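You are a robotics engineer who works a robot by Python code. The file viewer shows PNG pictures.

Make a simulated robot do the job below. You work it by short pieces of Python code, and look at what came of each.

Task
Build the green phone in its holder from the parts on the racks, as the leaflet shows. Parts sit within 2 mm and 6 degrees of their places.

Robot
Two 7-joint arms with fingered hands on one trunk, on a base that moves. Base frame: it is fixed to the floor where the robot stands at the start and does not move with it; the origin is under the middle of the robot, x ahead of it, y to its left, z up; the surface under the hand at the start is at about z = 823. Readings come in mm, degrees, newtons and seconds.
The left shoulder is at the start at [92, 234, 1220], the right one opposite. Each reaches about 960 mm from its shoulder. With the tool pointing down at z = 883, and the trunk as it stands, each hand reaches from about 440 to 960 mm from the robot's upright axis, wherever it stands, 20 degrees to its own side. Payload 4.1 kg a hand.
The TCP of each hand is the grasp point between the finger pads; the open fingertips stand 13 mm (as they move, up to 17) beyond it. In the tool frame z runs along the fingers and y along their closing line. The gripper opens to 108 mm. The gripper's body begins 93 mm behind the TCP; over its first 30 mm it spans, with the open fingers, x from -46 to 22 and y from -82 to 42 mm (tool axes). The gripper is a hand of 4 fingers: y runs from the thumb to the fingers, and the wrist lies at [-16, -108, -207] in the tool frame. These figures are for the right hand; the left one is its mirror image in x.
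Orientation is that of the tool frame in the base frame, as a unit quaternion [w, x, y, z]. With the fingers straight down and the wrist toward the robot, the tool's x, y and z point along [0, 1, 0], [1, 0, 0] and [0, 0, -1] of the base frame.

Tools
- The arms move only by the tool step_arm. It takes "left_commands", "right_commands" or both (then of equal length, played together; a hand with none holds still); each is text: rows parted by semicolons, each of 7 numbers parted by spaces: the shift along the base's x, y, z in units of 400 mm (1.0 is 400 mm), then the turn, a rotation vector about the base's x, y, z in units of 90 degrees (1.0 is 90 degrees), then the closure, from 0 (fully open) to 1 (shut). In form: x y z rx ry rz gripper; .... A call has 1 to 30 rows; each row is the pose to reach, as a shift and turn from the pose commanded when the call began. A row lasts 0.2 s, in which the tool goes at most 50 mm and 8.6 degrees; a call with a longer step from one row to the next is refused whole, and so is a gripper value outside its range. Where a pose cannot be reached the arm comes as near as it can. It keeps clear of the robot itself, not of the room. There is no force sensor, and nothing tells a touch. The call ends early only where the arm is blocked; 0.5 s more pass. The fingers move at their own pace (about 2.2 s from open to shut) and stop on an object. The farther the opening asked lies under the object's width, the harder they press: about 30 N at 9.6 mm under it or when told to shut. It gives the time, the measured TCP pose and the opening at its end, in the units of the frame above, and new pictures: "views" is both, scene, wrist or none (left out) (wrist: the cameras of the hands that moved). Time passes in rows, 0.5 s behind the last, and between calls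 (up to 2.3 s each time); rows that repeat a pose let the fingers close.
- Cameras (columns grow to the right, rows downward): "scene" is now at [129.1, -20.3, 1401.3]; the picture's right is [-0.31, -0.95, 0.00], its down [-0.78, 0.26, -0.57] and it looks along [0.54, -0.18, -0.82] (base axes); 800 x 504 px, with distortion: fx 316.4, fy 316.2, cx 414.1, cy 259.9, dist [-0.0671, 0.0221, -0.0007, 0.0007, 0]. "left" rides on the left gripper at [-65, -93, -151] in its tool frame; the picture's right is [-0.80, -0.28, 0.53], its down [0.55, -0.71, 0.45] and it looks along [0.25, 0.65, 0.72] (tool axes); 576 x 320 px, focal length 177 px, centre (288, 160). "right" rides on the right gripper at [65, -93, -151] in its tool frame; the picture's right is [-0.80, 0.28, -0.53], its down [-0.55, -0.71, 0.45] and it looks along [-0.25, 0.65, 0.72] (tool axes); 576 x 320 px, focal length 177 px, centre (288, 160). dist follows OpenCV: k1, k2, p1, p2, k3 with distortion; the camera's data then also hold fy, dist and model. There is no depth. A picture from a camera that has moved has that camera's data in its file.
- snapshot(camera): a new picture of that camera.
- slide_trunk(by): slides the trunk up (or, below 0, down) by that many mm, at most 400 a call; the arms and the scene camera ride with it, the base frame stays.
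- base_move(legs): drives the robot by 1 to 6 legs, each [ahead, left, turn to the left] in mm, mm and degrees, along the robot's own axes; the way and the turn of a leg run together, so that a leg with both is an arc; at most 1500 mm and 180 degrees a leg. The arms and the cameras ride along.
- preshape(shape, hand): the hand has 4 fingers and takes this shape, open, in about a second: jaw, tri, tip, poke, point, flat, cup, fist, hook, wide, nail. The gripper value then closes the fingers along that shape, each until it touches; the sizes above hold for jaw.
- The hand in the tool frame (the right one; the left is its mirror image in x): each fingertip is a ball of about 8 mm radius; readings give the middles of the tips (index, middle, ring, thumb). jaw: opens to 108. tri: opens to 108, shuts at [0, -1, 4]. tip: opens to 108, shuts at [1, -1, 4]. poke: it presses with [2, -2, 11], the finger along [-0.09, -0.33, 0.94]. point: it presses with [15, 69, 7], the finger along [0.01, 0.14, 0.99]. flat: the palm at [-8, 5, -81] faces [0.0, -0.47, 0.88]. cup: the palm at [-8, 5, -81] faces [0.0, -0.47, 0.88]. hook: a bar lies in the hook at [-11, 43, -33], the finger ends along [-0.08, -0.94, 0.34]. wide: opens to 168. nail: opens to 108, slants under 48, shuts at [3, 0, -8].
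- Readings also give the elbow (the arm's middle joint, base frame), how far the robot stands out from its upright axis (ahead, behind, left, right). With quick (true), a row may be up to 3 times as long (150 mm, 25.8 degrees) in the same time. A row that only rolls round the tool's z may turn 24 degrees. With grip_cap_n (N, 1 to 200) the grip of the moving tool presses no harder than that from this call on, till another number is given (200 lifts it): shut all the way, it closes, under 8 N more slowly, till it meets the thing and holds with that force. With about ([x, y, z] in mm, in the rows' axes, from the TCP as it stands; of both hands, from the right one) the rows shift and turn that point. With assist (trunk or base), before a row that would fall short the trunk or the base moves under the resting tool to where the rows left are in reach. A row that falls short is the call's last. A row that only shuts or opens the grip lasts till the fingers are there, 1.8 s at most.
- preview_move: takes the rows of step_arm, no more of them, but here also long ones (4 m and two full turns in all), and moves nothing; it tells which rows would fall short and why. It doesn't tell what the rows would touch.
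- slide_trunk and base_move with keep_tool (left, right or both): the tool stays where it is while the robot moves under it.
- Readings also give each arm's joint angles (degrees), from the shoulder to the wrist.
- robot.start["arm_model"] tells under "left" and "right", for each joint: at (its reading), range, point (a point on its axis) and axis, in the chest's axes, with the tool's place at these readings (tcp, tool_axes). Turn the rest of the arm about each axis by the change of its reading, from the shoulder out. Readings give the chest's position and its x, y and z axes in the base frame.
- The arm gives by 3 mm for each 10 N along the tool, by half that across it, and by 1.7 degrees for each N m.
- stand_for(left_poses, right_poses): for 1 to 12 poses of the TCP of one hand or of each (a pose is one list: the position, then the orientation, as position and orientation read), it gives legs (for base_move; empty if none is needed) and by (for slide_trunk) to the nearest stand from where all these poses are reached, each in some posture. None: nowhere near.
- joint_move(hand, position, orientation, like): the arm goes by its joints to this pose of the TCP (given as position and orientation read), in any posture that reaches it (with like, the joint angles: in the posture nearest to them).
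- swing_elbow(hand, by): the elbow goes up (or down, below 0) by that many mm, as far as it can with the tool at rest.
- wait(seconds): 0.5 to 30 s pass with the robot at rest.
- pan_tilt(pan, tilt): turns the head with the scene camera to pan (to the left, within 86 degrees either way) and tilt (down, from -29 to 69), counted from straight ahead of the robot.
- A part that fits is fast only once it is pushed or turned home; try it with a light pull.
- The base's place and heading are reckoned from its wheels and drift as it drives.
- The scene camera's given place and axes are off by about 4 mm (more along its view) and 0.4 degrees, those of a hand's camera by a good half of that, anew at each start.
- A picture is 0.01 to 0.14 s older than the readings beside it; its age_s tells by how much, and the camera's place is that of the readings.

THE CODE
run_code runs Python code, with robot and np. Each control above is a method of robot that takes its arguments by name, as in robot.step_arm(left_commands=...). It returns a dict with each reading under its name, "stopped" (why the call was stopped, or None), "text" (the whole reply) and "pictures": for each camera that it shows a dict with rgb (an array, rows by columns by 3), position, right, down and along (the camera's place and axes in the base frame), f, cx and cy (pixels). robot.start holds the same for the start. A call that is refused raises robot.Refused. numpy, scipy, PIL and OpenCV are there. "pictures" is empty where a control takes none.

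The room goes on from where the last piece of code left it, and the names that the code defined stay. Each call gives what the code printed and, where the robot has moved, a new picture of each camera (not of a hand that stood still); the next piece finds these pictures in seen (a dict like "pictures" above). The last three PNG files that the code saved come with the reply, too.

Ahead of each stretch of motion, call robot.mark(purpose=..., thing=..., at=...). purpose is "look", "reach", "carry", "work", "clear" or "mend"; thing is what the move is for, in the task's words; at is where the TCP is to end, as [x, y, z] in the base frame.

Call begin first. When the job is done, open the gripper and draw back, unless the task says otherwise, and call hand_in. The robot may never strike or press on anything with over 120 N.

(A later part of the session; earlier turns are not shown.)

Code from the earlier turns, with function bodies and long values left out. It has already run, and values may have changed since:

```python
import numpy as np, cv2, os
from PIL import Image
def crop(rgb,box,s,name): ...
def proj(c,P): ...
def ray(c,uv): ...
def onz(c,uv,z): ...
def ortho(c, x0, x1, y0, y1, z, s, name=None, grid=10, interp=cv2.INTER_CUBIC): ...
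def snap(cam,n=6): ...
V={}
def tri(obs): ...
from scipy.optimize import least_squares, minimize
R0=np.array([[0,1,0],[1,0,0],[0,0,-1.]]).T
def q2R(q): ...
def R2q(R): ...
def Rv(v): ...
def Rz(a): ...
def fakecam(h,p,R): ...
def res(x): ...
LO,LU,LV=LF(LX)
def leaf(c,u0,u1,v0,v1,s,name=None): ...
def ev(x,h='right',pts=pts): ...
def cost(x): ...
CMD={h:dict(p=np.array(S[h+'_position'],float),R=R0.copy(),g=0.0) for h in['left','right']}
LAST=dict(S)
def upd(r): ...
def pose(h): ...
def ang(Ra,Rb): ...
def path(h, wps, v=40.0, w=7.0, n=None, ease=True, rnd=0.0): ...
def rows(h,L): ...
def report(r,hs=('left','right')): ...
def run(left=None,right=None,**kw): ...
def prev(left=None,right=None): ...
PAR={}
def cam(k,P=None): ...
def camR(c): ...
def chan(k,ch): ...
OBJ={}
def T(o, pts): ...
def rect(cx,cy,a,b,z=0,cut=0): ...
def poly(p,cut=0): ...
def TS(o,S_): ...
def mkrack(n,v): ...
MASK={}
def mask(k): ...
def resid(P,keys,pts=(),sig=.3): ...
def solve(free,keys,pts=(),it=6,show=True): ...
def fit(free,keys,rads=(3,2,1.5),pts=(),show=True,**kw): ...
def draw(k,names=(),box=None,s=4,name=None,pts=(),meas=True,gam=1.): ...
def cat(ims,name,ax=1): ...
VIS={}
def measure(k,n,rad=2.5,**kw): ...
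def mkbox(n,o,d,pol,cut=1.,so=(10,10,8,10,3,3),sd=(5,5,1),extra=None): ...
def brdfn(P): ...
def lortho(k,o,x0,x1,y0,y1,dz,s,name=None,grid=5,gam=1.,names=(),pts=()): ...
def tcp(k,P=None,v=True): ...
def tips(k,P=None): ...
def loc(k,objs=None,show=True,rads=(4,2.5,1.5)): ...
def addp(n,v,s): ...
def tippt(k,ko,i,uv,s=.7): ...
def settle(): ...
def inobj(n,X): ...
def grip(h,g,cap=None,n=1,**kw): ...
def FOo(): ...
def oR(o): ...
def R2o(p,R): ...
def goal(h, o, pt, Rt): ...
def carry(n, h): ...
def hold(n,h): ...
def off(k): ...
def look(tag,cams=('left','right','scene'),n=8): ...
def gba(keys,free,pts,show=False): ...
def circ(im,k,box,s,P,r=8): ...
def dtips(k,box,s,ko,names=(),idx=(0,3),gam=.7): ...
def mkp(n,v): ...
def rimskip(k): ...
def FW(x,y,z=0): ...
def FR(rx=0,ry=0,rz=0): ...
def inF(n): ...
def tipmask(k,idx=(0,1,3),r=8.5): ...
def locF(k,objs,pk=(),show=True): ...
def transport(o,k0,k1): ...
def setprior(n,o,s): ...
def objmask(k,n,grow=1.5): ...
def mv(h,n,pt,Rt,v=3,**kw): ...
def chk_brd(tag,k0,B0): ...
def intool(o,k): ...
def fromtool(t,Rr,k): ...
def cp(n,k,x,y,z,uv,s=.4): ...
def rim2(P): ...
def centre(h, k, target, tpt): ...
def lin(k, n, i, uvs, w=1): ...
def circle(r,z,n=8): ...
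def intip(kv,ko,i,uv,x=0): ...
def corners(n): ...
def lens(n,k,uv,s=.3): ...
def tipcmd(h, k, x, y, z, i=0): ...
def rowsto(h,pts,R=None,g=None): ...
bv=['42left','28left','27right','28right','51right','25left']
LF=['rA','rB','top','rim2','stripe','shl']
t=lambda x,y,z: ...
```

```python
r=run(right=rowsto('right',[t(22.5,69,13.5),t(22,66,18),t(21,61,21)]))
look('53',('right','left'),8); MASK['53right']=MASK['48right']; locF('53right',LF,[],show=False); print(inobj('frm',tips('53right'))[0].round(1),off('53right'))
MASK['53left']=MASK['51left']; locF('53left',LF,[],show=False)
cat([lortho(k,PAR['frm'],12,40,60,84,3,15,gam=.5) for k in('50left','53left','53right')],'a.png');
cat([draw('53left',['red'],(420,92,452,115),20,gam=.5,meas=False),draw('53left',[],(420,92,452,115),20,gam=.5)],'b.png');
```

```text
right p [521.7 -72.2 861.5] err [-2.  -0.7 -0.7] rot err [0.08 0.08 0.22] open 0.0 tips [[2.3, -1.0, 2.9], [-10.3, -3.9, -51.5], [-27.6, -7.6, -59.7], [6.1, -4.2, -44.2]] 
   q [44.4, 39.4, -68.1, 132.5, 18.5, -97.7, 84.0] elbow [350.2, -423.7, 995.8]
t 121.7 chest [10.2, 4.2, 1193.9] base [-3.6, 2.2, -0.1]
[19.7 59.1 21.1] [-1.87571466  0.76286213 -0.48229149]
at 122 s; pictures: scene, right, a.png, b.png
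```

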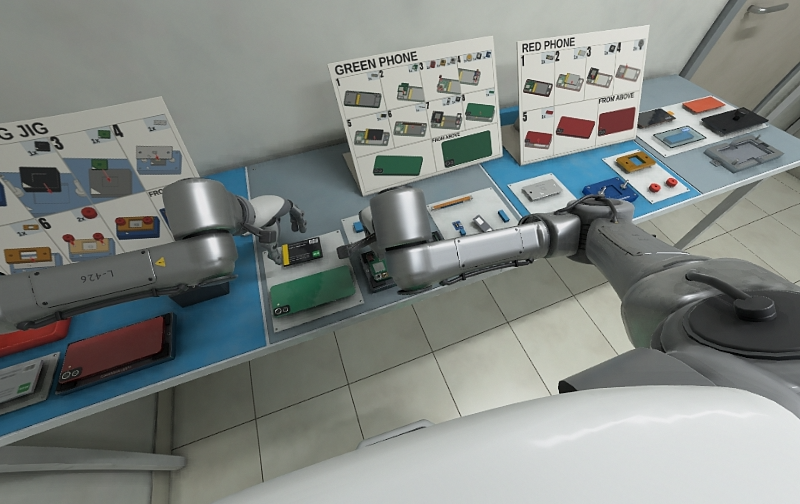

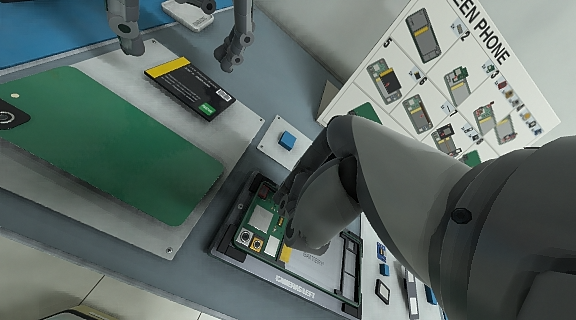

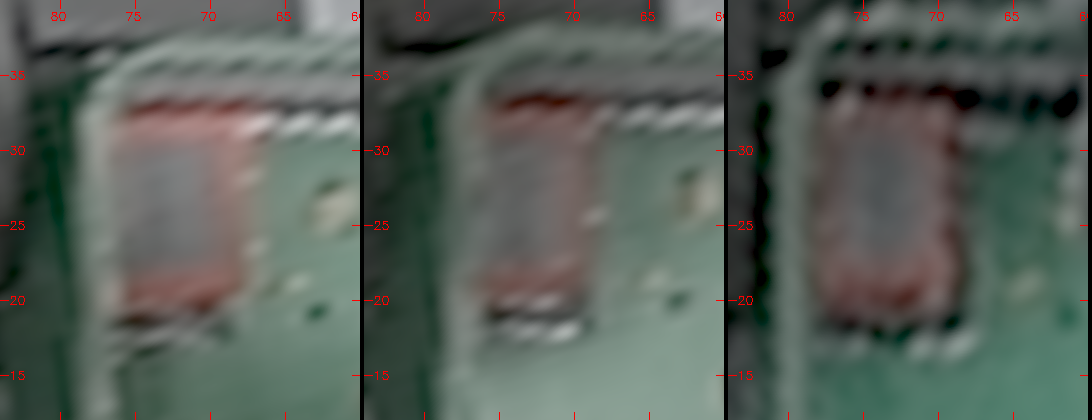

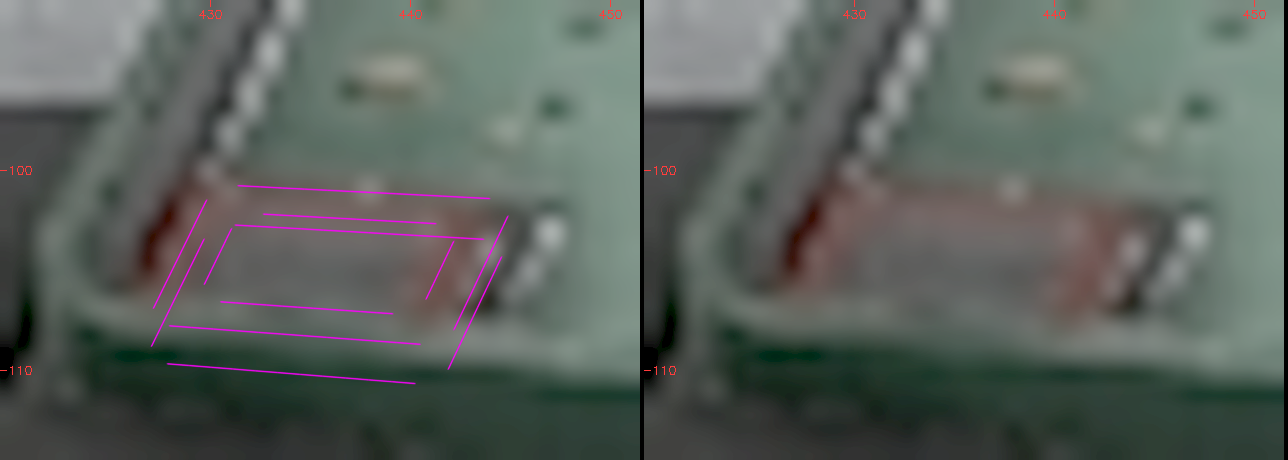

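```python
t=lambda x,y,z:tipcmd('right','53right',x,y,z)
r=run(right=rowsto('right',[t(21.5,65,20),t(23,71,17.5),t(23.2,72.3,14),t(23.2,72.3,11),t(23.2,72.3,8),t(23.2,72.3,6),t(23.2,72.3,6)]))
look('54',('right','left'),6); MASK['54right']=MASK['48right']; locF('54right',LF,[],show=False); print(inobj('frm',tips('54right'))[0].round(1),off('54right'))
MASK['54left']=MASK['51left']; locF('54left',LF,[],show=False)
Image.fromarray(dtips('54left',(412,70,470,120),12,'54right',['red'],idx=(0,))).save('a.png')
```

```text
right p [525.8 -59.2 854.4] err [-0.6 -1.1  7.3] rot err [ 0.17 -0.32  0.06] open 0.0 tips [[3.8, -2.1, 1.0], [-10.3, -3.9, -51.5], [-27.6, -7.6, -59.7], [6.1, -4.2, -44.2]] 
   q [44.9, 37.4, -69.5, 129.9, 17.2, -96.8, 84.7] elbow [356.0, -412.3, 993.0]
t 123.6 chest [7.8, 4.0, 1195.6] base [-3.6, 2.1, -0.1]
[24.2 73.6 14.5] [0.25039956 0.64696787 6.07158178]
at 124 s; pictures: scene, right, a.png
```

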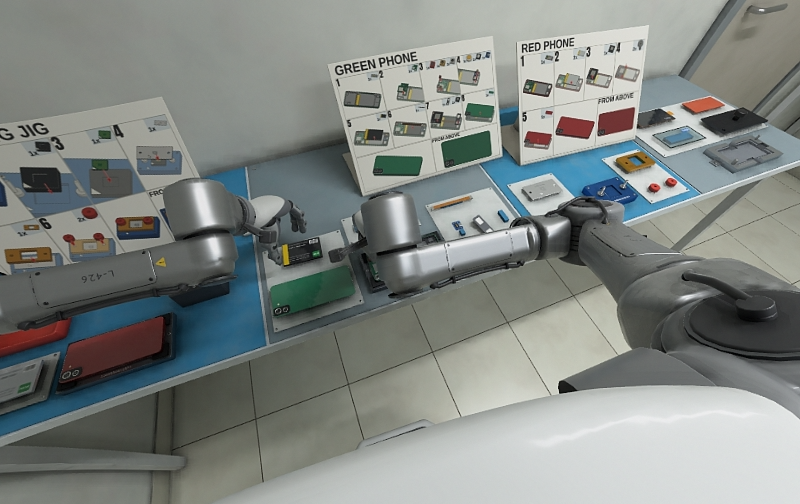

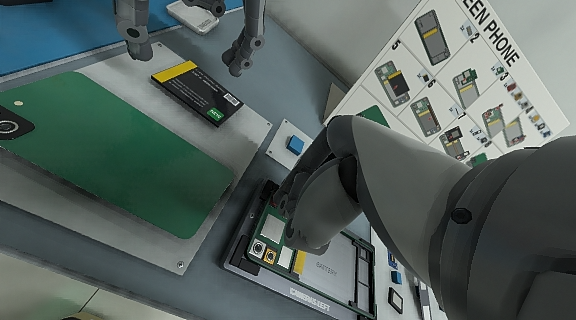

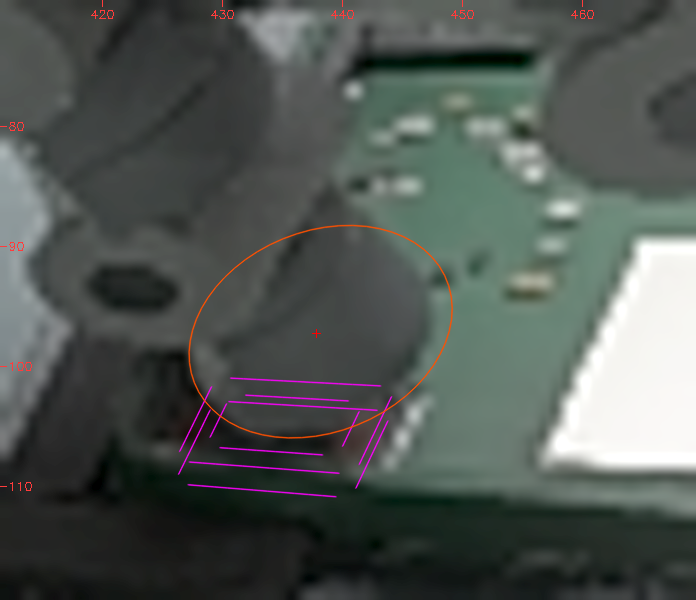

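```python
robot.mark(purpose='mend',thing='red part and silver camera (press missed)',at=list(FW(24,71,14)))
Rr_=FR(-12)@R0; TI=np.array([2.8,-.5,2.8]); o=off('53right')
t=lambda x,y,z,R=Rr_:FW(x,y,z)-R@TI-o
Rh=FR(-6)@R0
L=[(t(24,72,13,CMD['right']['R']),CMD['right']['R'],0),(t(24.5,71,18,Rh),Rh,0),(t(25,71,17.5),Rr_,0)]+rowsto('right',[t(25,71,14),t(25,71,11.5),t(25,71,9),t(25,71,7),t(25,71,7)],Rr_)
r=run(right=L)
look('55',('right','left'),6); MASK['55right']=MASK['48right']; locF('55right',LF,[],show=False); print(inobj('frm',tips('55right'))[0].round(1),off('55right'))
MASK['55left']=MASK['51left']; locF('55left',LF,[],show=False)
Image.fromarray(dtips('55left',(412,70,470,120),12,'55right',['red'],idx=(0,))).save('a.png')
```

```text
right p [527.5 -60.2 855.9] err [-0.3 -1.   7.3] rot err [ 0.31 -0.28  0.11] open 0.0 tips [[2.8, -1.4, 3.3], [-10.3, -3.9, -51.5], [-27.6, -7.6, -59.7], [6.1, -4.2, -44.2]] 
   q [49.8, 32.7, -73.9, 127.0, 17.7, -107.9, 82.2] elbow [381.7, -377.7, 998.8]
t 125.7 chest [7.9, 4.5, 1195.6] base [-3.6, 2.1, -0.1]
[25.8 70.9 12.8] [-0.21465364  0.87545509  5.76136363]
at 126 s; pictures: scene, right, a.png
```

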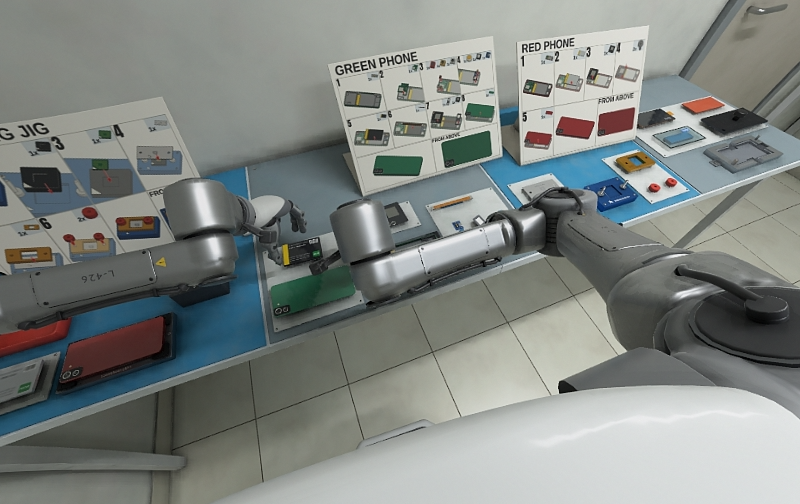

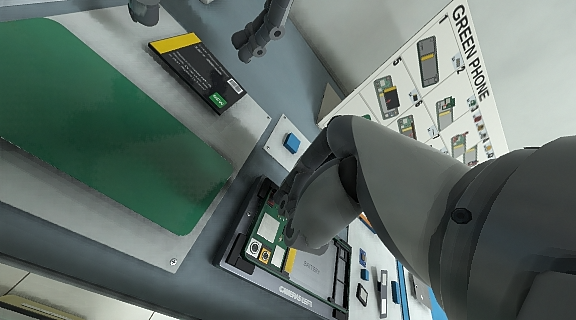

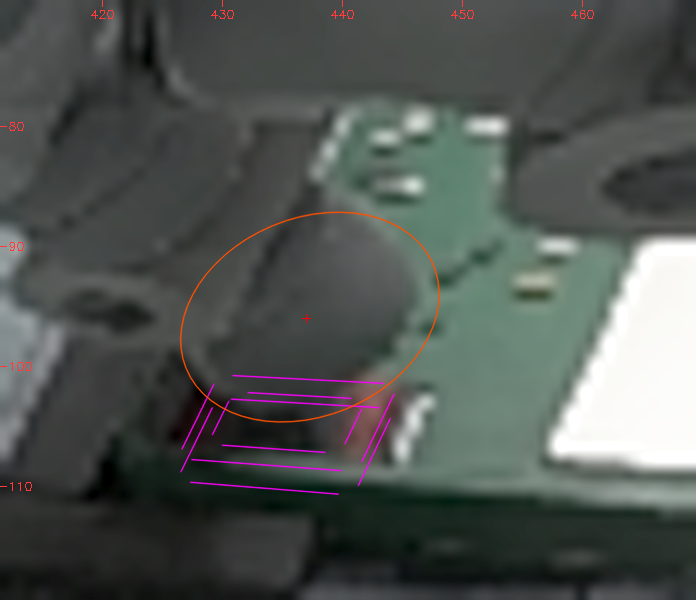

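```python
robot.mark(purpose='work',thing='silver camera (press home)',at=list(FW(-26,70,17)))
L=rowsto('right',[t(25,71,12),t(23,70.5,19),t(10,70,22),t(-8,70,22),t(-22,69.8,21),t(-26,69.8,17.5),t(-26,69.8,14),t(-26,69.8,11),t(-26,69.8,9.3),t(-26,69.8,9.3)],Rr_)
r=run(right=L)
look('56',('right',),6); MASK['56right']=MASK['48right']; locF('56right',LF,[],show=False); print(inobj('frm',tips('56right'))[0].round(1),off('56right'))
```

```text
right p [475.9 -62.9 856.7] err [-1.   0.5  5.8] rot err [ 0.39 -0.2   0.1 ] open 0.0 tips [[3.0, -2.7, 3.2], [-10.3, -3.9, -51.5], [-27.6, -7.6, -59.7], [6.1, -4.2, -44.2]] 
   q [47.6, 32.3, -77.4, 134.4, 14.8, -114.3, 86.2] elbow [373.6, -377.3, 984.4]
t 128.2 chest [7.7, 3.7, 1195.7] base [-3.6, 2.1, -0.1]
[-27.3  70.6  13.4] [-1.00982586  1.49748279  4.00205352]
at 128 s; pictures: scene, right
```

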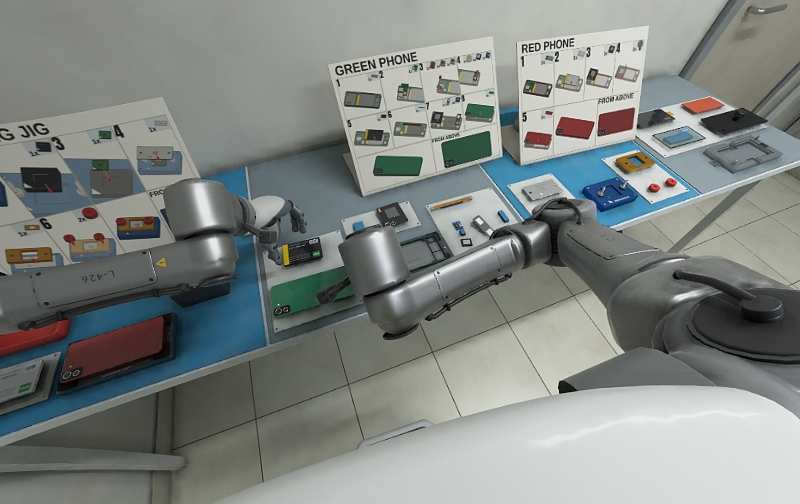

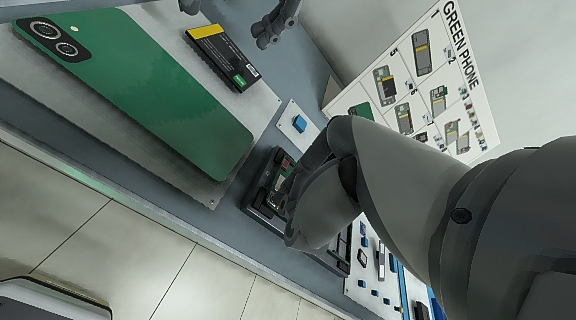

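```python
cat([draw('7left',[],(450,90,510,135),9,gam=.6),draw('42right',[],(75,245,155,310),6,gam=.6),draw('10right',[],(235,110,295,170),7,gam=.6)],'a.png')
cat([draw('42right',[],(140,172,200,225),9,gam=.7),draw('10right',[],(108,138,140,168),14,gam=.7),draw('34right',[],(226,278,254,308),14,gam=.7)],'b.png')
cat([leaf(V['1right'],325,410,243,272,12),leaf(V['1right'],340,385,185,235,12)],'c.png');
```

```text
at 128 s; pictures: a.png, b.png, c.png
```

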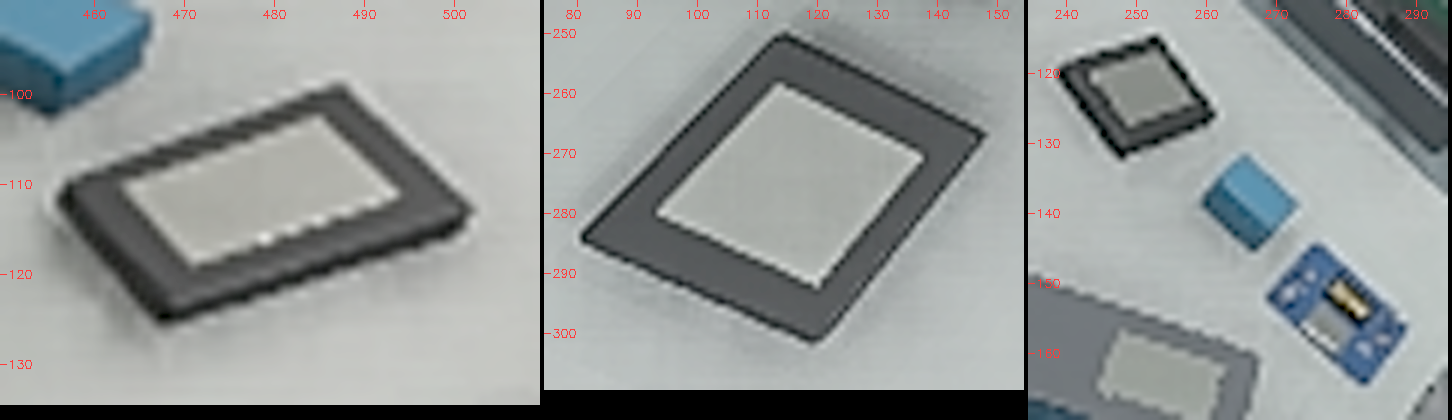

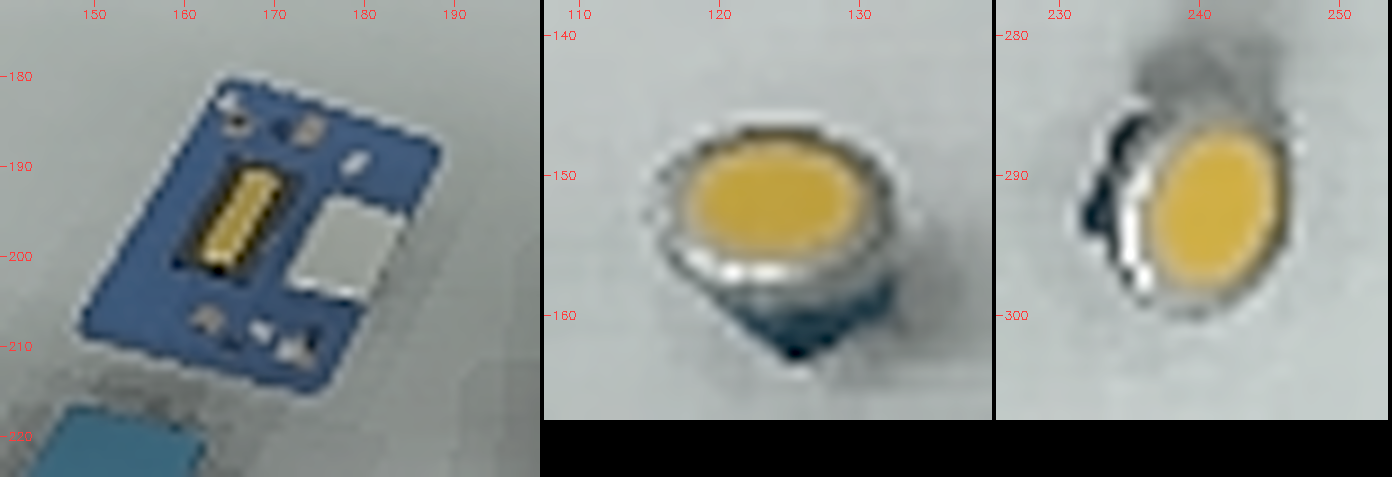

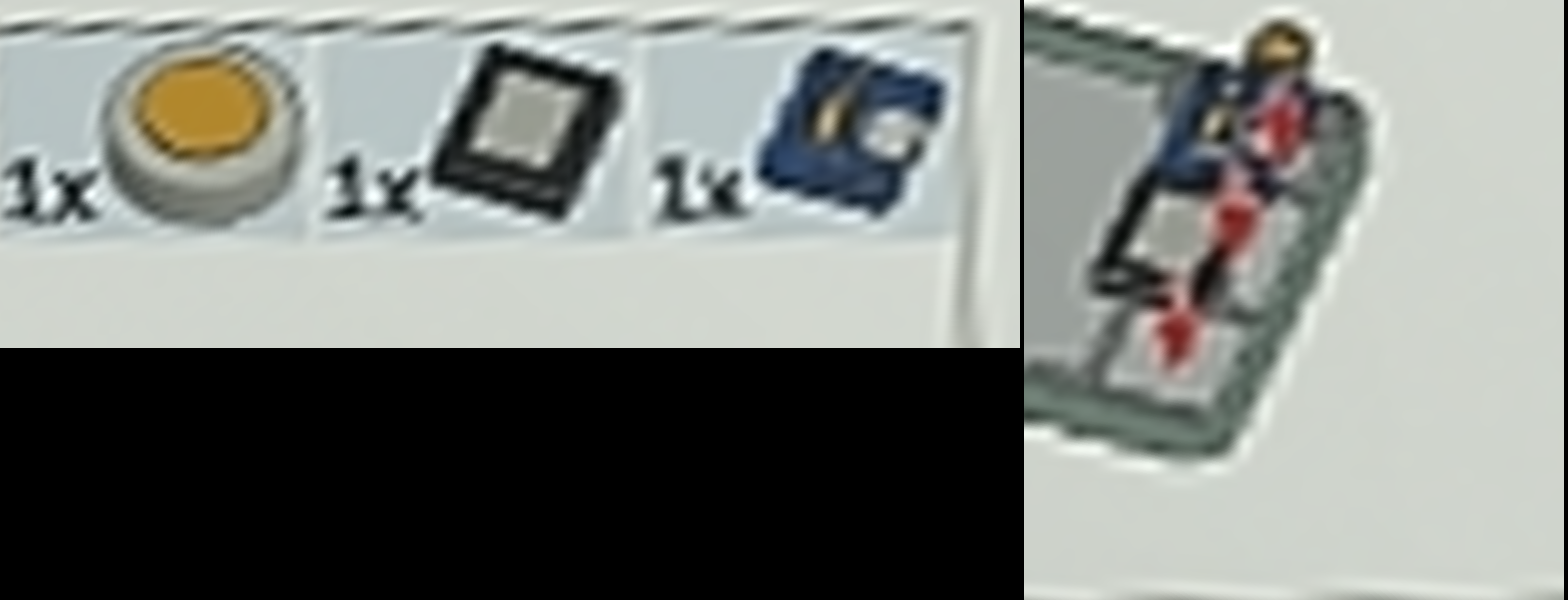

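```python
import inspect
look('57')
draw('57scene',box=(250,100,650,400),s=3,name='a.png',meas=False)
print(LO,LU,LV)
im=leaf(V['1right'],-20,440,-20,320,3,'b.png')
draw('57right',s=2,name='c.png',meas=False)
print(LAST)
```

```text
[730.66699205 -84.85165133 827.78490927] [ 0.08251406 -0.9965899   0.        ] [0.51000117 0.04222626 0.85913663]
{'stopped': None, 'text': "clock: 128.2\nleft_position: [590.0, 99.4, 874.4]\nleft_orientation: [0.0, 0.865, 0.501, 0.0]\nleft_opening: 70.0\nleft_shape: tri\nleft_fingertips: [[-9.5, 42.8, 4.2], [9.1, 43.7, 3.6], [27.4, -7.7, -59.7], [5.1, -42.6, 2.9]]\nleft_joint angles: [59.6, 54.3, -77.7, 123.8, 34.8, -60.4, 64.2]\nleft_elbow: [370.9, 480.0, 1118.1]\nright_position: [475.9, -62.9, 856.7]\nright_orientation: [0.075, 0.682, 0.724, -0.068]\nright_opening: 0.0\nright_shape: poke\nright_fingertips: [[3.0, -2.7, 3.2], [-10.3, -3.9, -51.5], [-27.6, -7.6, -59.7], [6.1, -4.2, -44.2]]\nright_joint angles: [47.6, 32.3, -77.4, 134.4, 14.8, -114.3, 86.2]\nright_elbow: [373.6, -377.3, 984.4]\nright joints allow a turn about the tool's z of: [0.0, -210.0]\ntrunk travel left (down, up): [-703.0, 237.0]\nrobot x, y, heading: [-3.6, 2.1, -0.1]\nstands out: [665.0, 289.0, 555.0, 440.0]\nchest position: [7.7, 3.7, 1195.7]\nchest axes: [[1.0, 0.0003, -0.006], [-0.0004, 1.0, -0.0032], [0.006, 0.0032, 1.0]]\nhead pan, tilt: [-18.3, 55.0]", 'clock': 128.2, 'left_position': [590.0, 99.4, 874.4], 'left_orientation': [0.0, 0.865, 0.501, 0.0], 'left_opening': 70.0, 'left_shape': 'tri', 'left_fingertips': [[-9.5, 42.8, 4.2], [9.1, 43.7, 3.6], [27.4, -7.7, -59.7], [5.1, -42.6, 2.9]], 'left_joint angles': [59.6, 54.3, -77.7, 123.8, 34.8, -60.4, 64.2], 'left_elbow': [370.9, 480.0, 1118.1], 'right_position': [475.9, -62.9, 856.7], 'right_orientation': [0.075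, 0.682, 0.724, -0.068], 'right_opening': 0.0, 'right_shape': 'poke', 'right_fingertips': [[3.0, -2.7, 3.2], [-10.3, -3.9, -51.5], [-27.6, -7.6, -59.7], [6.1, -4.2, -44.2]], 'right_joint angles': [47.6, 32.3, -77.4, 134.4, 14.8, -114.3, 86.2], 'right_elbow': [373.6, -377.3, 984.4], 'trunk travel left (down, up)': [-703.0, 237.0], 'robot x, y, heading': [-3.6, 2.1, -0.1], 'stands out': [665.0, 289.0, 555.0, 440.0], 'chest position': [7.7, 3.7, 1195.7], 'chest axes': [[1.0, 0.0003, -0.006], [-0.0004, 1.0, -0.0032], [0.006, 0.0032, 1.0]], 'head pan, tilt': [-18.3, 55.0], 'pictures': {'scene': {'position': array([ 129.1,  -20.3, 1401.3]), 'right': array([-0.3132, -0.9497,  0.0038]), 'down': array([-0.7816,  0.2555, -0.569 ]), 'along': array([ 0.5394, -0.1812, -0.8223]), 'f': 316.4, 'cx': 414.1, 'cy': 259.9, 'fy': 316.2, 'dist': array([-0.0671,  0.0221, -0.0007,  0.0007,  0.    ]), 'model': 'radial', 'age_s': 0.037, 'rgb': array([[[130, 135, 130],
        [128, 134, 128],
        [129, 134, 127],
        ...,
        [ 85,  89,  85],
        [ 89,  92,  89],
        [ 91,  94,  90]],

       [[129, 134, 129],
        [130, 135, 129],
        [128, 133, 127],
        ...,
        [ 87,  91,  86],
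        [ 89,  92,  89],
        [ 91,  93,  90]],

       [[129, 134, 130],
        [130, 134, 130],
        [129, 134, 129],
        ...,
        [ 88,  91,  87],
        [ 90,  92,  89],
        [ 90,  92,  89]],

       ...,

       [[126, 131, 123],
        [125, 130, 122],
        [124, 129, 122],
        ...,
        [215, 219, 219],
        [216, 220, 220],
        [215, 219, 218]],

       [[125, 130, 122],
        [125, 130, 122],
        [124, 128, 121],
        ...,
        [214, 218, 217],
        [216, 220, 220],
        [215, 219, 219]],

       [[127, 131, 123],
        [125, 129, 122],
        [123, 128, 121],
        ...,
        [216, 221, 219],
        [217, 222, 221],
        [216, 221, 220]]], shape=(504, 800, 3), dtype=uint8)}, 'right': {'position': array([ 375.4, -381.1, 1249.8]), 'right': array([ 0.2862, -0.7975,  0.5312]), 'down': array([-0.7057, -0.5505, -0.4461]), 'along': array([ 0.6481, -0.2472, -0.7202]), 'f': 177.1, 'cx': 288.0, 'cy': 160.0, 'age_s': 0.033, 'rgb': array([[[ 95, 112, 116],
        [ 97, 113, 117],
        [ 94, 109, 114],
        ...,
        [210, 218, 212],
        [208, 216, 211],
        [209, 217, 212]],

       [[ 97, 113, 117],
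        [ 96, 112, 116],
        [ 97, 113, 117],
        ...,
        [208, 216, 210],
        [209, 217, 211],
        [209, 217, 211]],

       [[ 98, 114, 117],
        [ 97, 113, 116],
        [ 97, 113, 116],
        ...,
        [209, 217, 211],
        [211, 218, 213],
        [209, 216, 211]],

       ...,

       [[ 55,  59,  60],
        [ 57,  60,  61],
        [ 57,  60,  62],
        ...,
        [ 59,  63,  61],
        [ 58,  61,  59],
        [ 59,  62,  60]],

       [[ 58,  60,  62],
        [ 57,  60,  61],
        [ 57,  60,  61],
        ...,
        [ 56,  61,  59],
        [ 57,  61,  59],
        [ 57,  61,  58]],

       [[ 56,  59,  61],
        [ 58,  61,  63],
        [ 57,  61,  62],
        ...,
        [ 58,  62,  60],
        [ 57,  62,  58],
        [ 56,  61,  57]]], shape=(320, 576, 3), dtype=uint8)}, 'left': {'position': array([ 595.9,  -26.1, 1310.1]), 'right': array([-0.2841, -0.7982, -0.5312]), 'down': array([-0.7059,  0.549 , -0.4475]), 'along': array([ 0.6488,  0.2479, -0.7195]), 'f': 177.1, 'cx': 288.0, 'cy': 160.0, 'age_s': 0.048, 'rgb': array([[[159, 161, 153],
        [160, 162, 154],
        [159, 161, 153],
        ...,
        [221, 218, 206],
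        [220, 218, 205],
        [222, 220, 205]],

       [[159, 160, 153],
        [159, 161, 153],
        [159, 161, 154],
        ...,
        [220, 218, 205],
        [220, 218, 204],
        [222, 220, 205]],

       [[158, 160, 152],
        [158, 160, 152],
        [158, 160, 153],
        ...,
        [221, 218, 206],
        [222, 219, 206],
        [222, 220, 206]],

       ...,

       [[ 76,  78,  74],
        [ 75,  77,  74],
        [ 75,  77,  74],
        ...,
        [207, 212, 216],
        [218, 223, 227],
        [230, 236, 240]],

       [[ 75,  76,  74],
        [ 76,  77,  74],
        [ 75,  77,  74],
        ...,
        [222, 228, 232],
        [232, 237, 242],
        [237, 243, 247]],

       [[ 77,  78,  75],
        [ 75,  76,  73],
        [ 76,  77,  73],
        ...,
        [236, 243, 246],
        [234, 240, 245],
        [230, 237, 241]]], shape=(320, 576, 3), dtype=uint8)}}, 'arm_model': {'left': {'at': [80.87, 35.1, -49.83, 104.66, 53.95, -103.57, 72.84], 'range': [[-66.0, 170.0], [-23.0, 147.0], [-147.0, 147.0], [2.0, 144.0], [-164.0, 164.0], [-115.0, 115.0], [-172.0, 172.0]], 'point': [[61.7, 163.5, 0.6], [83.0, 231.7, 18.3], [191.0, 270.6, 13.0], [453.3, 333.8, 11.9], [493.4, 238.9, 51.3], [561.4, 49.3, 170.0], [595.0, 49.5, 126.5]], 'axis': [[0.0021, -0.9548, -0.2972], [0.1522, -0.2934, 0.9438], [-0.9398, -0.3385, 0.0463], [0.081, -0.3525, -0.9323], [-0.0832, 0.9297, -0.3587], [-0.7554, -0.2936, -0.5858], [-0.6123, -0.0022, 0.7906]], 'slides': [False, False, False, False, False, False, False], 'tcp': [672.3, 33.7, -35.6], 'tool_axes': [[-0.0002, 1.0, 0.0026], [0.9999, 0.0001, 0.0132], [0.0132, 0.0026, -0.9999]]}, 'right': {'at': [4.95, 146.71, -35.03, 137.68, 53.84, -5.58, 80.83], 'range': [[-66.0, 170.0], [-23.0, 147.0], [-147.0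, 147.0], [2.0, 144.0], [-164.0, 164.0], [-115.0, 115.0], [-172.0, 172.0]], 'point': [[61.7, -167.8, 0.0], [63.5, -241.3, 0.0], [56.6, -304.6, 95.6], [67.3, -466.8, 311.0], [151.6, -478.7, 240.9], [341.9, -467.0, 105.7], [375.5, -466.8, 62.2]], 'axis': [[-0.002, -0.9559, 0.2938], [-0.9957, -0.0254, -0.0894], [-0.0607, -0.5511, 0.8322], [0.514, 0.6975, 0.4994], [0.6209, 0.0992, -0.7776], [0.7811, -0.1615, 0.6032], [0.6116, 0.0032, -0.7912]], 'slides': [False, False, False, False, False, False, False], 'tcp': [452.6, -450.0, -99.9], 'tool_axes': [[-0.0002, 1.0, 0.0039], [0.9999, 0.0002, 0.0123], [0.0123, 0.0039, -0.9999]]}}, "left joints allow a turn about the tool's z of": [220.0, -110.0], "right joints allow a turn about the tool's z of": [0.0, -210.0]}
at 128 s; pictures: a.png, b.png, c.png
```

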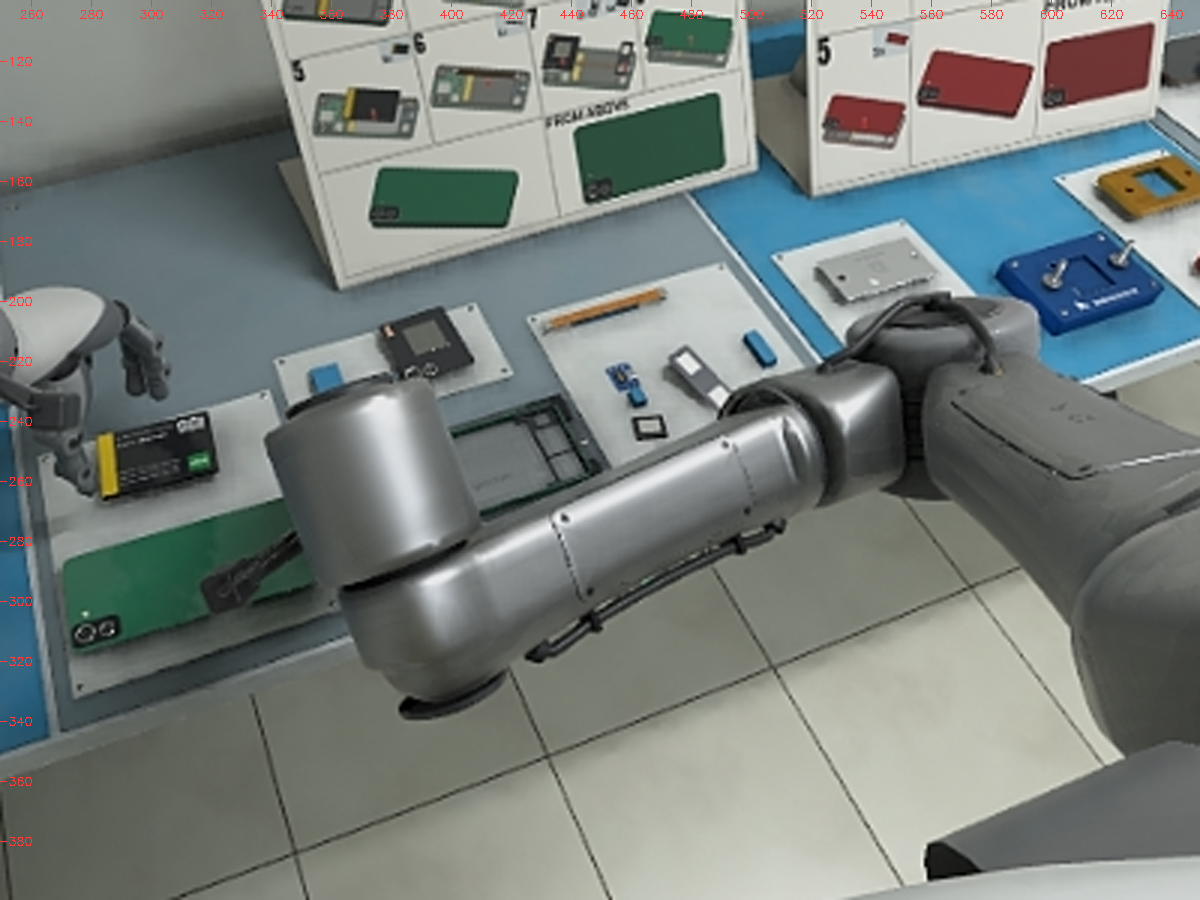

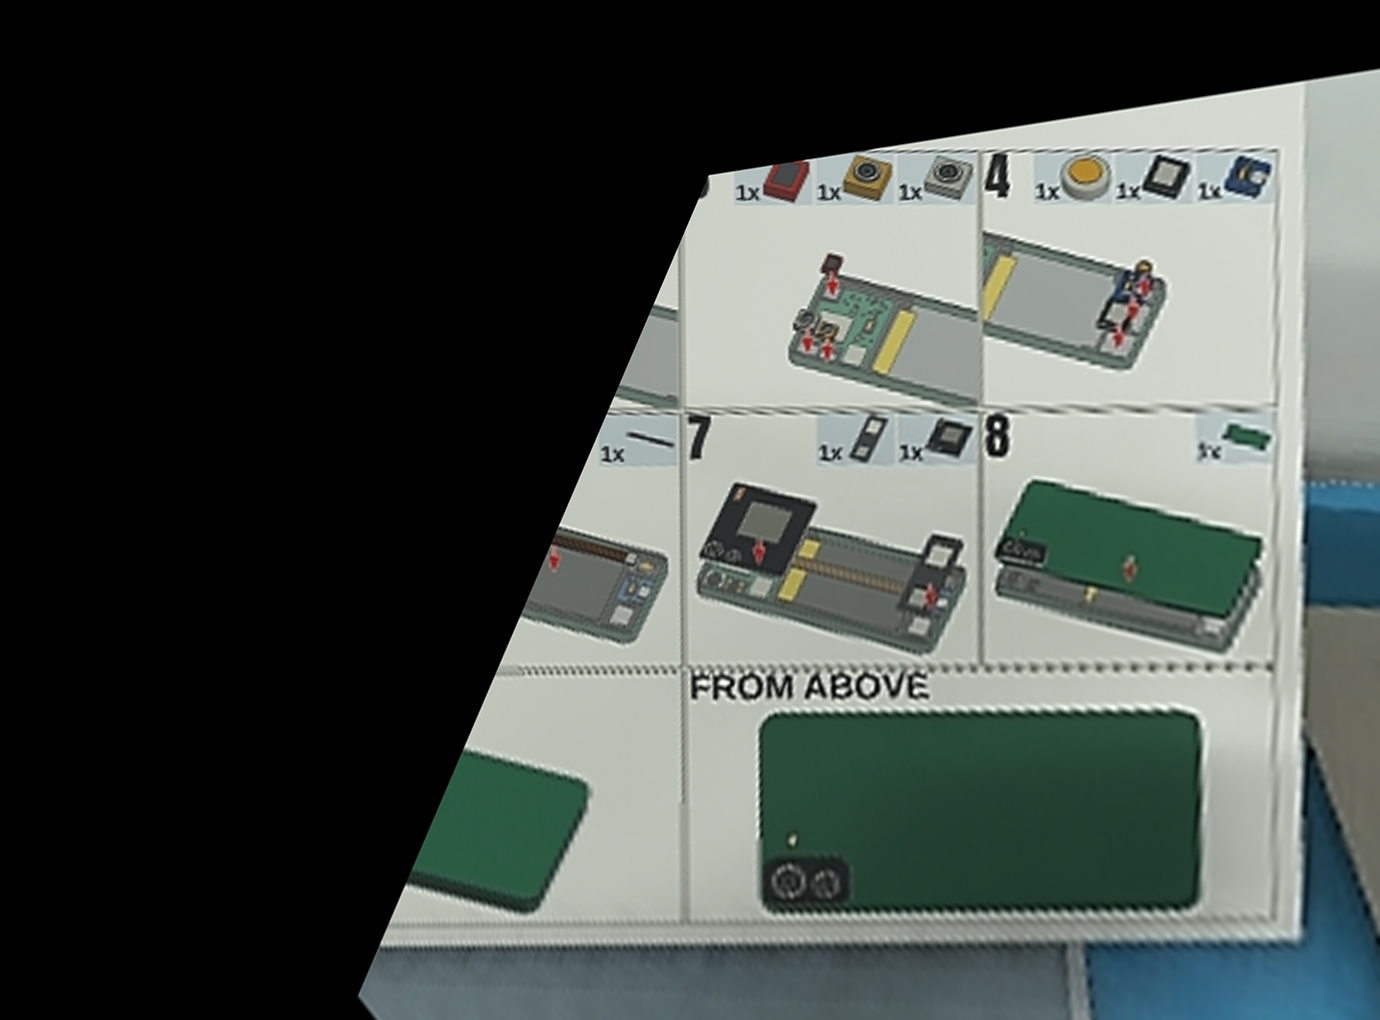

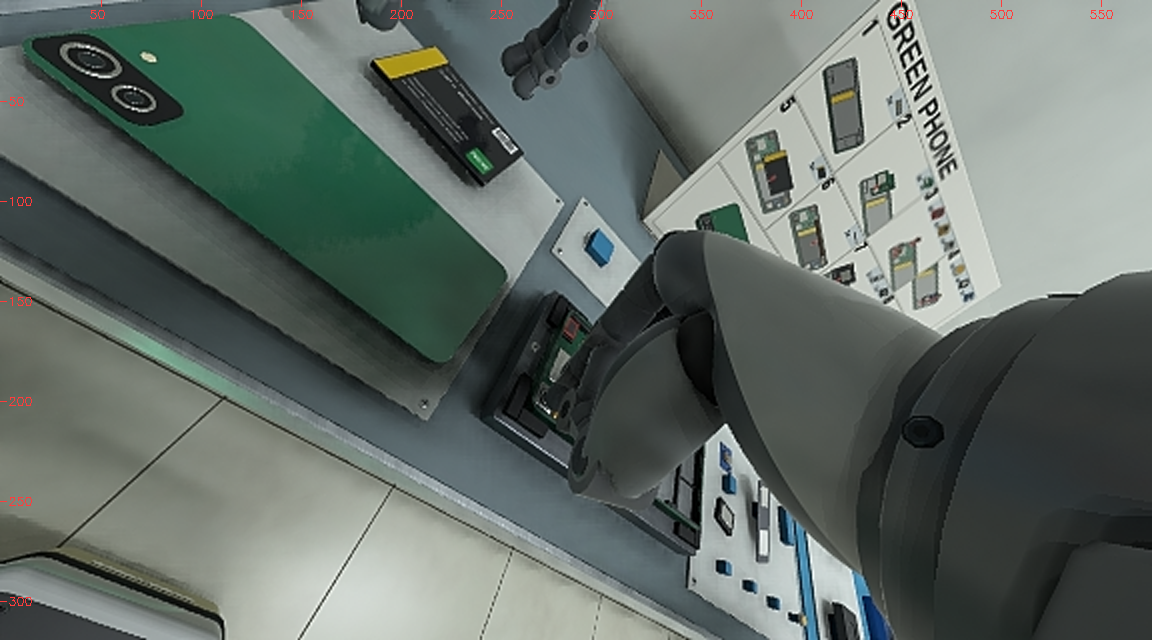

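```python
def near_views(X,n=8,cams=('left','right')):
    out=[]
    for k in V:
        if V[k]['cam'] not in cams: continue
        c=cam(k); d=np.array(X)-c['position']; z=d@c['along']
        if z<20: continue
        uv=proj(c,np.array(X,float))[0]; H,W=c['rgb'].shape[:2]
        if 5<uv[0]<W-5 and 5<uv[1]<H-5 and mask(k)[int(uv[1]),int(uv[0])]:
            out.append((round(z),round(np.linalg.norm(d)),k,uv.round().tolist(),round(np.degrees(np.arcsin(-d[2]/np.linalg.norm(d))))))
    return sorted(out)[:n]
for nm,X in dict(blu=PAR['blu'][:3],spk=PAR['spk'][:3],mot=[481,-396,835.5],pblu=FW(6,-68,0)).items():
    print(nm,near_views(X))
def zoom(k,X,r=25,s=8,names=(),gam=.8,meas=False,pts=()):
    u,v=proj(cam(k),np.array(X,float))[0].round().astype(int); H,W=V[k]['rgb'].shape[:2]
    im=draw(k,names,(max(0,u-r),max(0,v-r),min(W,u+r),min(H,v+r)),s,gam=gam,meas=meas,pts=pts)
    cv2.putText(im,k,(40,im.shape[0]-8),0,.6,(0,255,255),1); return im
cat([zoom(v[2],PAR['blu'][:3]) for v in near_views(PAR['blu'][:3],4)],'a.png')
cat([zoom(v[2],[481,-396,835.5],15,13) for v in near_views([481,-396,835.5],4)],'b.png')
cat([zoom(v[2],FW(6,-68,0),45,5,gam=.6) for v in near_views(FW(6,-68,0),4)],'c.png')
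```

```text
blu [(133, 163, '43right', [168.0, 192.0], 72), (139, 170, '44right', [168.0, 196.0], 73), (145, 177, '42right', [170.0, 197.0], 73), (192, 210, '3right', [215.0, 187.0], 67), (192, 210, '4right', [215.0, 187.0], 67), (192, 210, '7right', [214.0, 187.0], 67), (201, 275, '10left', [436.0, 85.0], 45), (201, 275, '7left', [435.0, 85.0], 45)]
spk [(97, 153, '43right', [108.0, 278.0], 82), (103, 160, '44right', [111.0, 278.0], 82), (109, 167, '42right', [117.0, 275.0], 83), (151, 193, '7right', [164.0, 225.0], 80), (152, 193, '3right', [164.0, 225.0], 80), (152, 193, '4right', [165.0, 225.0], 80), (164, 245, '8left', [478.0, 111.0], 51), (164, 246, '10left', [478.0, 111.0], 51)]
mot [(124, 170, '9right', [124.0, 141.0], 58), (131, 165, '35right', [249.0, 290.0], 68), (131, 166, '36right', [249.0, 291.0], 68), (133, 180, '8right', [127.0, 149.0], 60), (136, 183, '10right', [127.0, 152.0], 61), (136, 183, '14right', [127.0, 152.0], 61), (136, 183, '19right', [127.0, 152.0], 61), (136, 184, '11right', [127.0, 152.0], 61)]
pblu [(139, 255, '1left', [546.0, 247.0], 69), (139, 255, '3left', [546.0, 247.0], 69), (142, 208, '4right', [99.0, 153.0], 60), (142, 209, '3right', [98.0, 152.0], 60), (142, 209, '7right', [97.0, 152.0], 60), (157, 244, '2right', [77.0, 144.0], 57), (165, 219, '29right', [329.0, 308.0], 47), (167, 222, '30right', [327.0, 308.0], 48)]
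at 128 s; pictures: a.png, b.png, c.png
```

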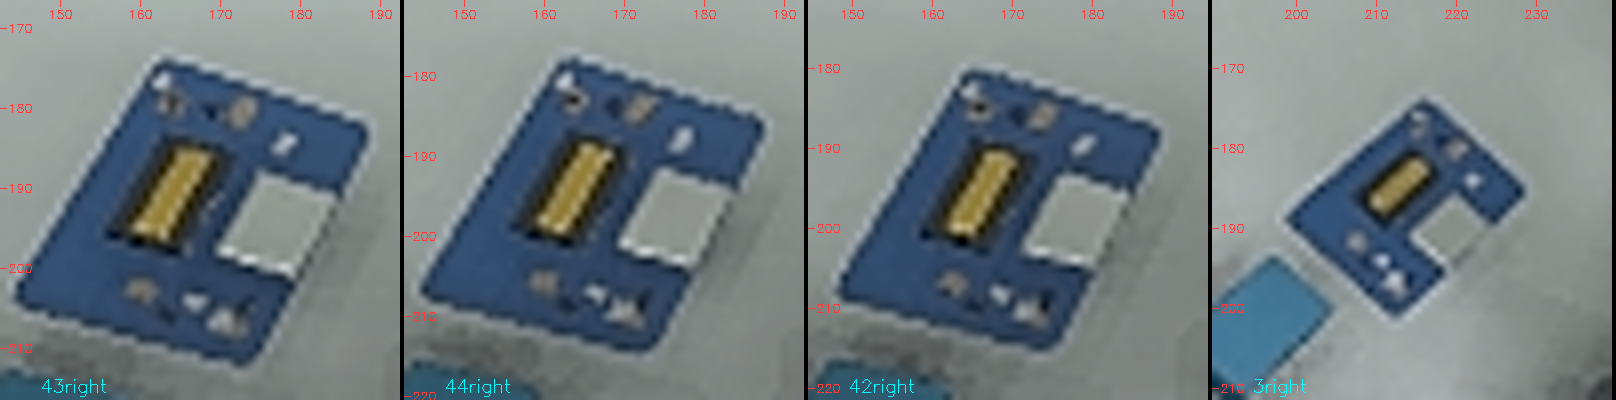

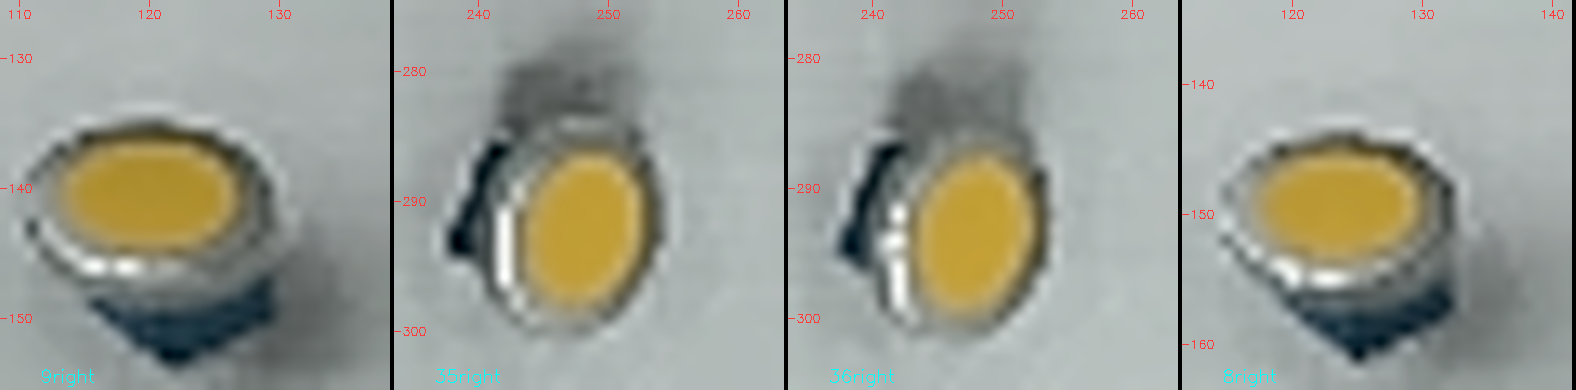

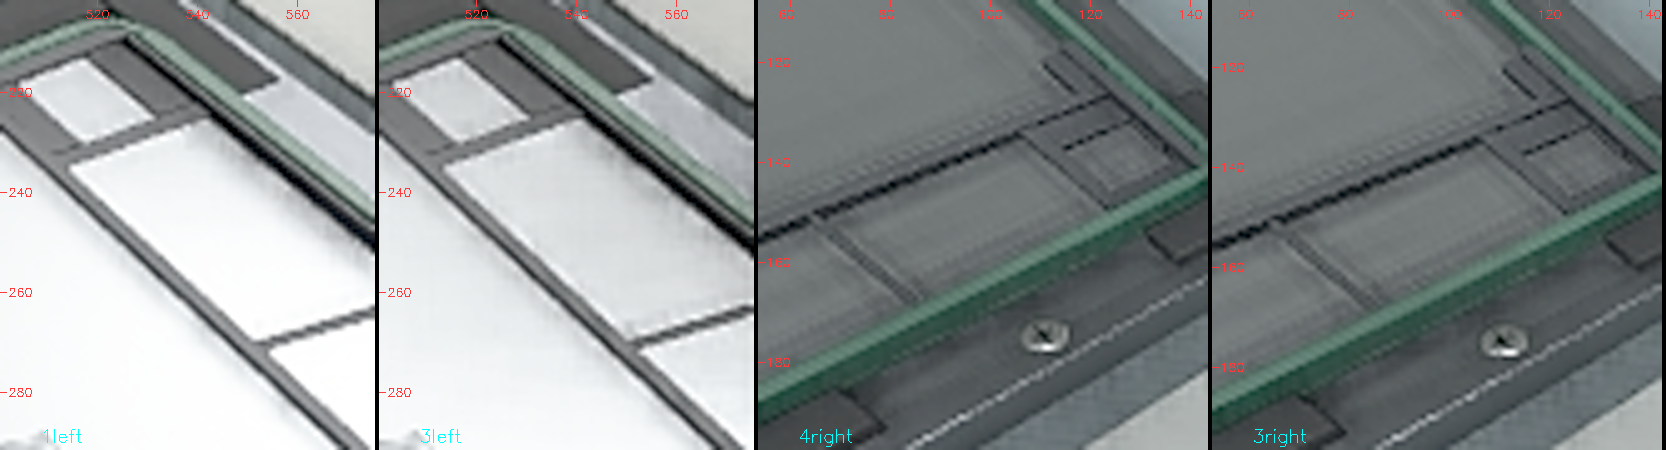

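```python
print(OBJ['blu'][1],OBJ['spk'][1],OBJ['gold'][1],OBJ['pblu'][1], VIS.get('pblu'))
# motor: gold disc
mv_=['9right','8right','10right','35right','36right','34right','2right']
def blob(k,X,r=14):
    c=cam(k); u,v=proj(c,np.array(X,float))[0].round().astype(int); y=chan(k,'y')[v-r:v+r,u-r:u+r]
    w=np.clip((y-15)/(np.percentile(y,97)*.8-15),0,1); yy,xx=np.mgrid[v-r:v+r,u-r:u+r]
    return np.array([(w*xx).sum(),(w*yy).sum()])/w.sum(),w.sum()
obs_=[(k,blob(k,[481,-394,835.5])[0]) for k in mv_]
r_=least_squares(lambda X:np.concatenate([proj(cam(k),X)[0]-uv for k,uv in obs_]),[481,-396,835.5]); print(r_.x,r_.fun.round(2))
```

```text
[('R', -1), ('R', -1), ('R', -1), ('R', -1), ('R', -1), ('R', -1), ('R', -1), ('R', -1)] [('L', -1), ('L', -1), ('L', -1), ('L', -1), ('L', -1), ('L', -1), ('L', -1), ('L', -1), ('L', 1), ('L', 1), ('L', 1), ('L', 1)] [('y', 1), ('y', 1), ('y', 1), ('y', 1), ('y', 1), ('y', 1), ('y', 1), ('y', 1), ('L', -1), ('L', -1), ('L', -1), ('L', -1), ('L', -1), ('L', -1), ('L', -1), ('L', -1)] [('L', 1), ('L', 1), ('L', 1), ('L', 1), ('L', 1), ('L', 1), ('L', 1), ('L', 1)] [1, 1, 1, 1, -1, -1, -1, -1]
[ 480.55319961 -397.63021016  836.89268192] [ 0.03 -0.04  0.05 -0.06  0.11  0.09 -0.03 -0.04 -0.07  0.05  0.01  0.02  0.14  0.14]
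at 128 s; pictures: none, as the robot has not moved
```

```python
addp('blux',[0,3.5,9,2.2,1.5, 0,-6.4,9,7,2.5],[2]*10)
def blufn(P):
    a,b,t=P['blud'][:3]; x=P['blux']
    return TS(P['blu'],np.concatenate([rect(0,0,a,b,0,1.5),rect(0,0,a,b,-t,1.5),rect(*x[0:4],x[4],.4),rect(*x[5:9],x[9],.8)]))
OBJ['blu']=(blufn,[('R',-1)]*8+[('y',1)]*4+[('R',1)]*3+[None]); VIS['blu']=[1]*4+[-1]*4+[0]*4+[1]*3+[0]
bv_=['42right','43right','44right','3right','10left','7left','8right','35right','38right']
cat([zoom(k,PAR['blu'][:3],22,9,['blu']) for k in bv_[:1]+bv_[3:6]],'a.png')
print(near_views(PAR['blu'][:3],30))
```

```text
[(133, 163, '43right', [168.0, 192.0], 72), (139, 170, '44right', [168.0, 196.0], 73), (145, 177, '42right', [170.0, 197.0], 73), (192, 210, '3right', [215.0, 187.0], 67), (192, 210, '4right', [215.0, 187.0], 67), (192, 210, '7right', [214.0, 187.0], 67), (201, 275, '10left', [436.0, 85.0], 45), (201, 275, '7left', [435.0, 85.0], 45), (201, 275, '8left', [436.0, 85.0], 45), (201, 275, '9left', [436.0, 85.0], 45), (217, 245, '2right', [194.0, 162.0], 63), (222, 222, '9right', [285.0, 148.0], 44), (230, 231, '8right', [281.0, 153.0], 46), (233, 234, '10right', [279.0, 154.0], 47), (233, 234, '14right', [279.0, 154.0], 47), (233, 234, '19right', [279.0, 154.0], 47), (234, 234, '11right', [279.0, 154.0], 47), (234, 234, '18right', [279.0, 154.0], 47), (234, 234, '22right', [279.0, 154.0], 47), (234, 234, '25right', [279.0, 154.0], 47), (276, 356, '54right', [393.0, 258.0], 31), (279, 354, '51right', [389.0, 254.0], 31), (279, 355, '52right', [389.0, 254.0], 31), (279, 360, '27right', [391.0, 261.0], 28), (283, 353, '53right', [382.0, 251.0], 33), (306, 373, '55right', [363.0, 257.0], 27), (320, 361, '20left', [303.0, 68.0], 26), (327, 365, '21left', [306.0, 73.0],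 28), (330, 368, '19left', [307.0, 75.0], 28), (340, 392, '56right', [363.0, 229.0], 25)]
at 128 s; pictures: a.png
```

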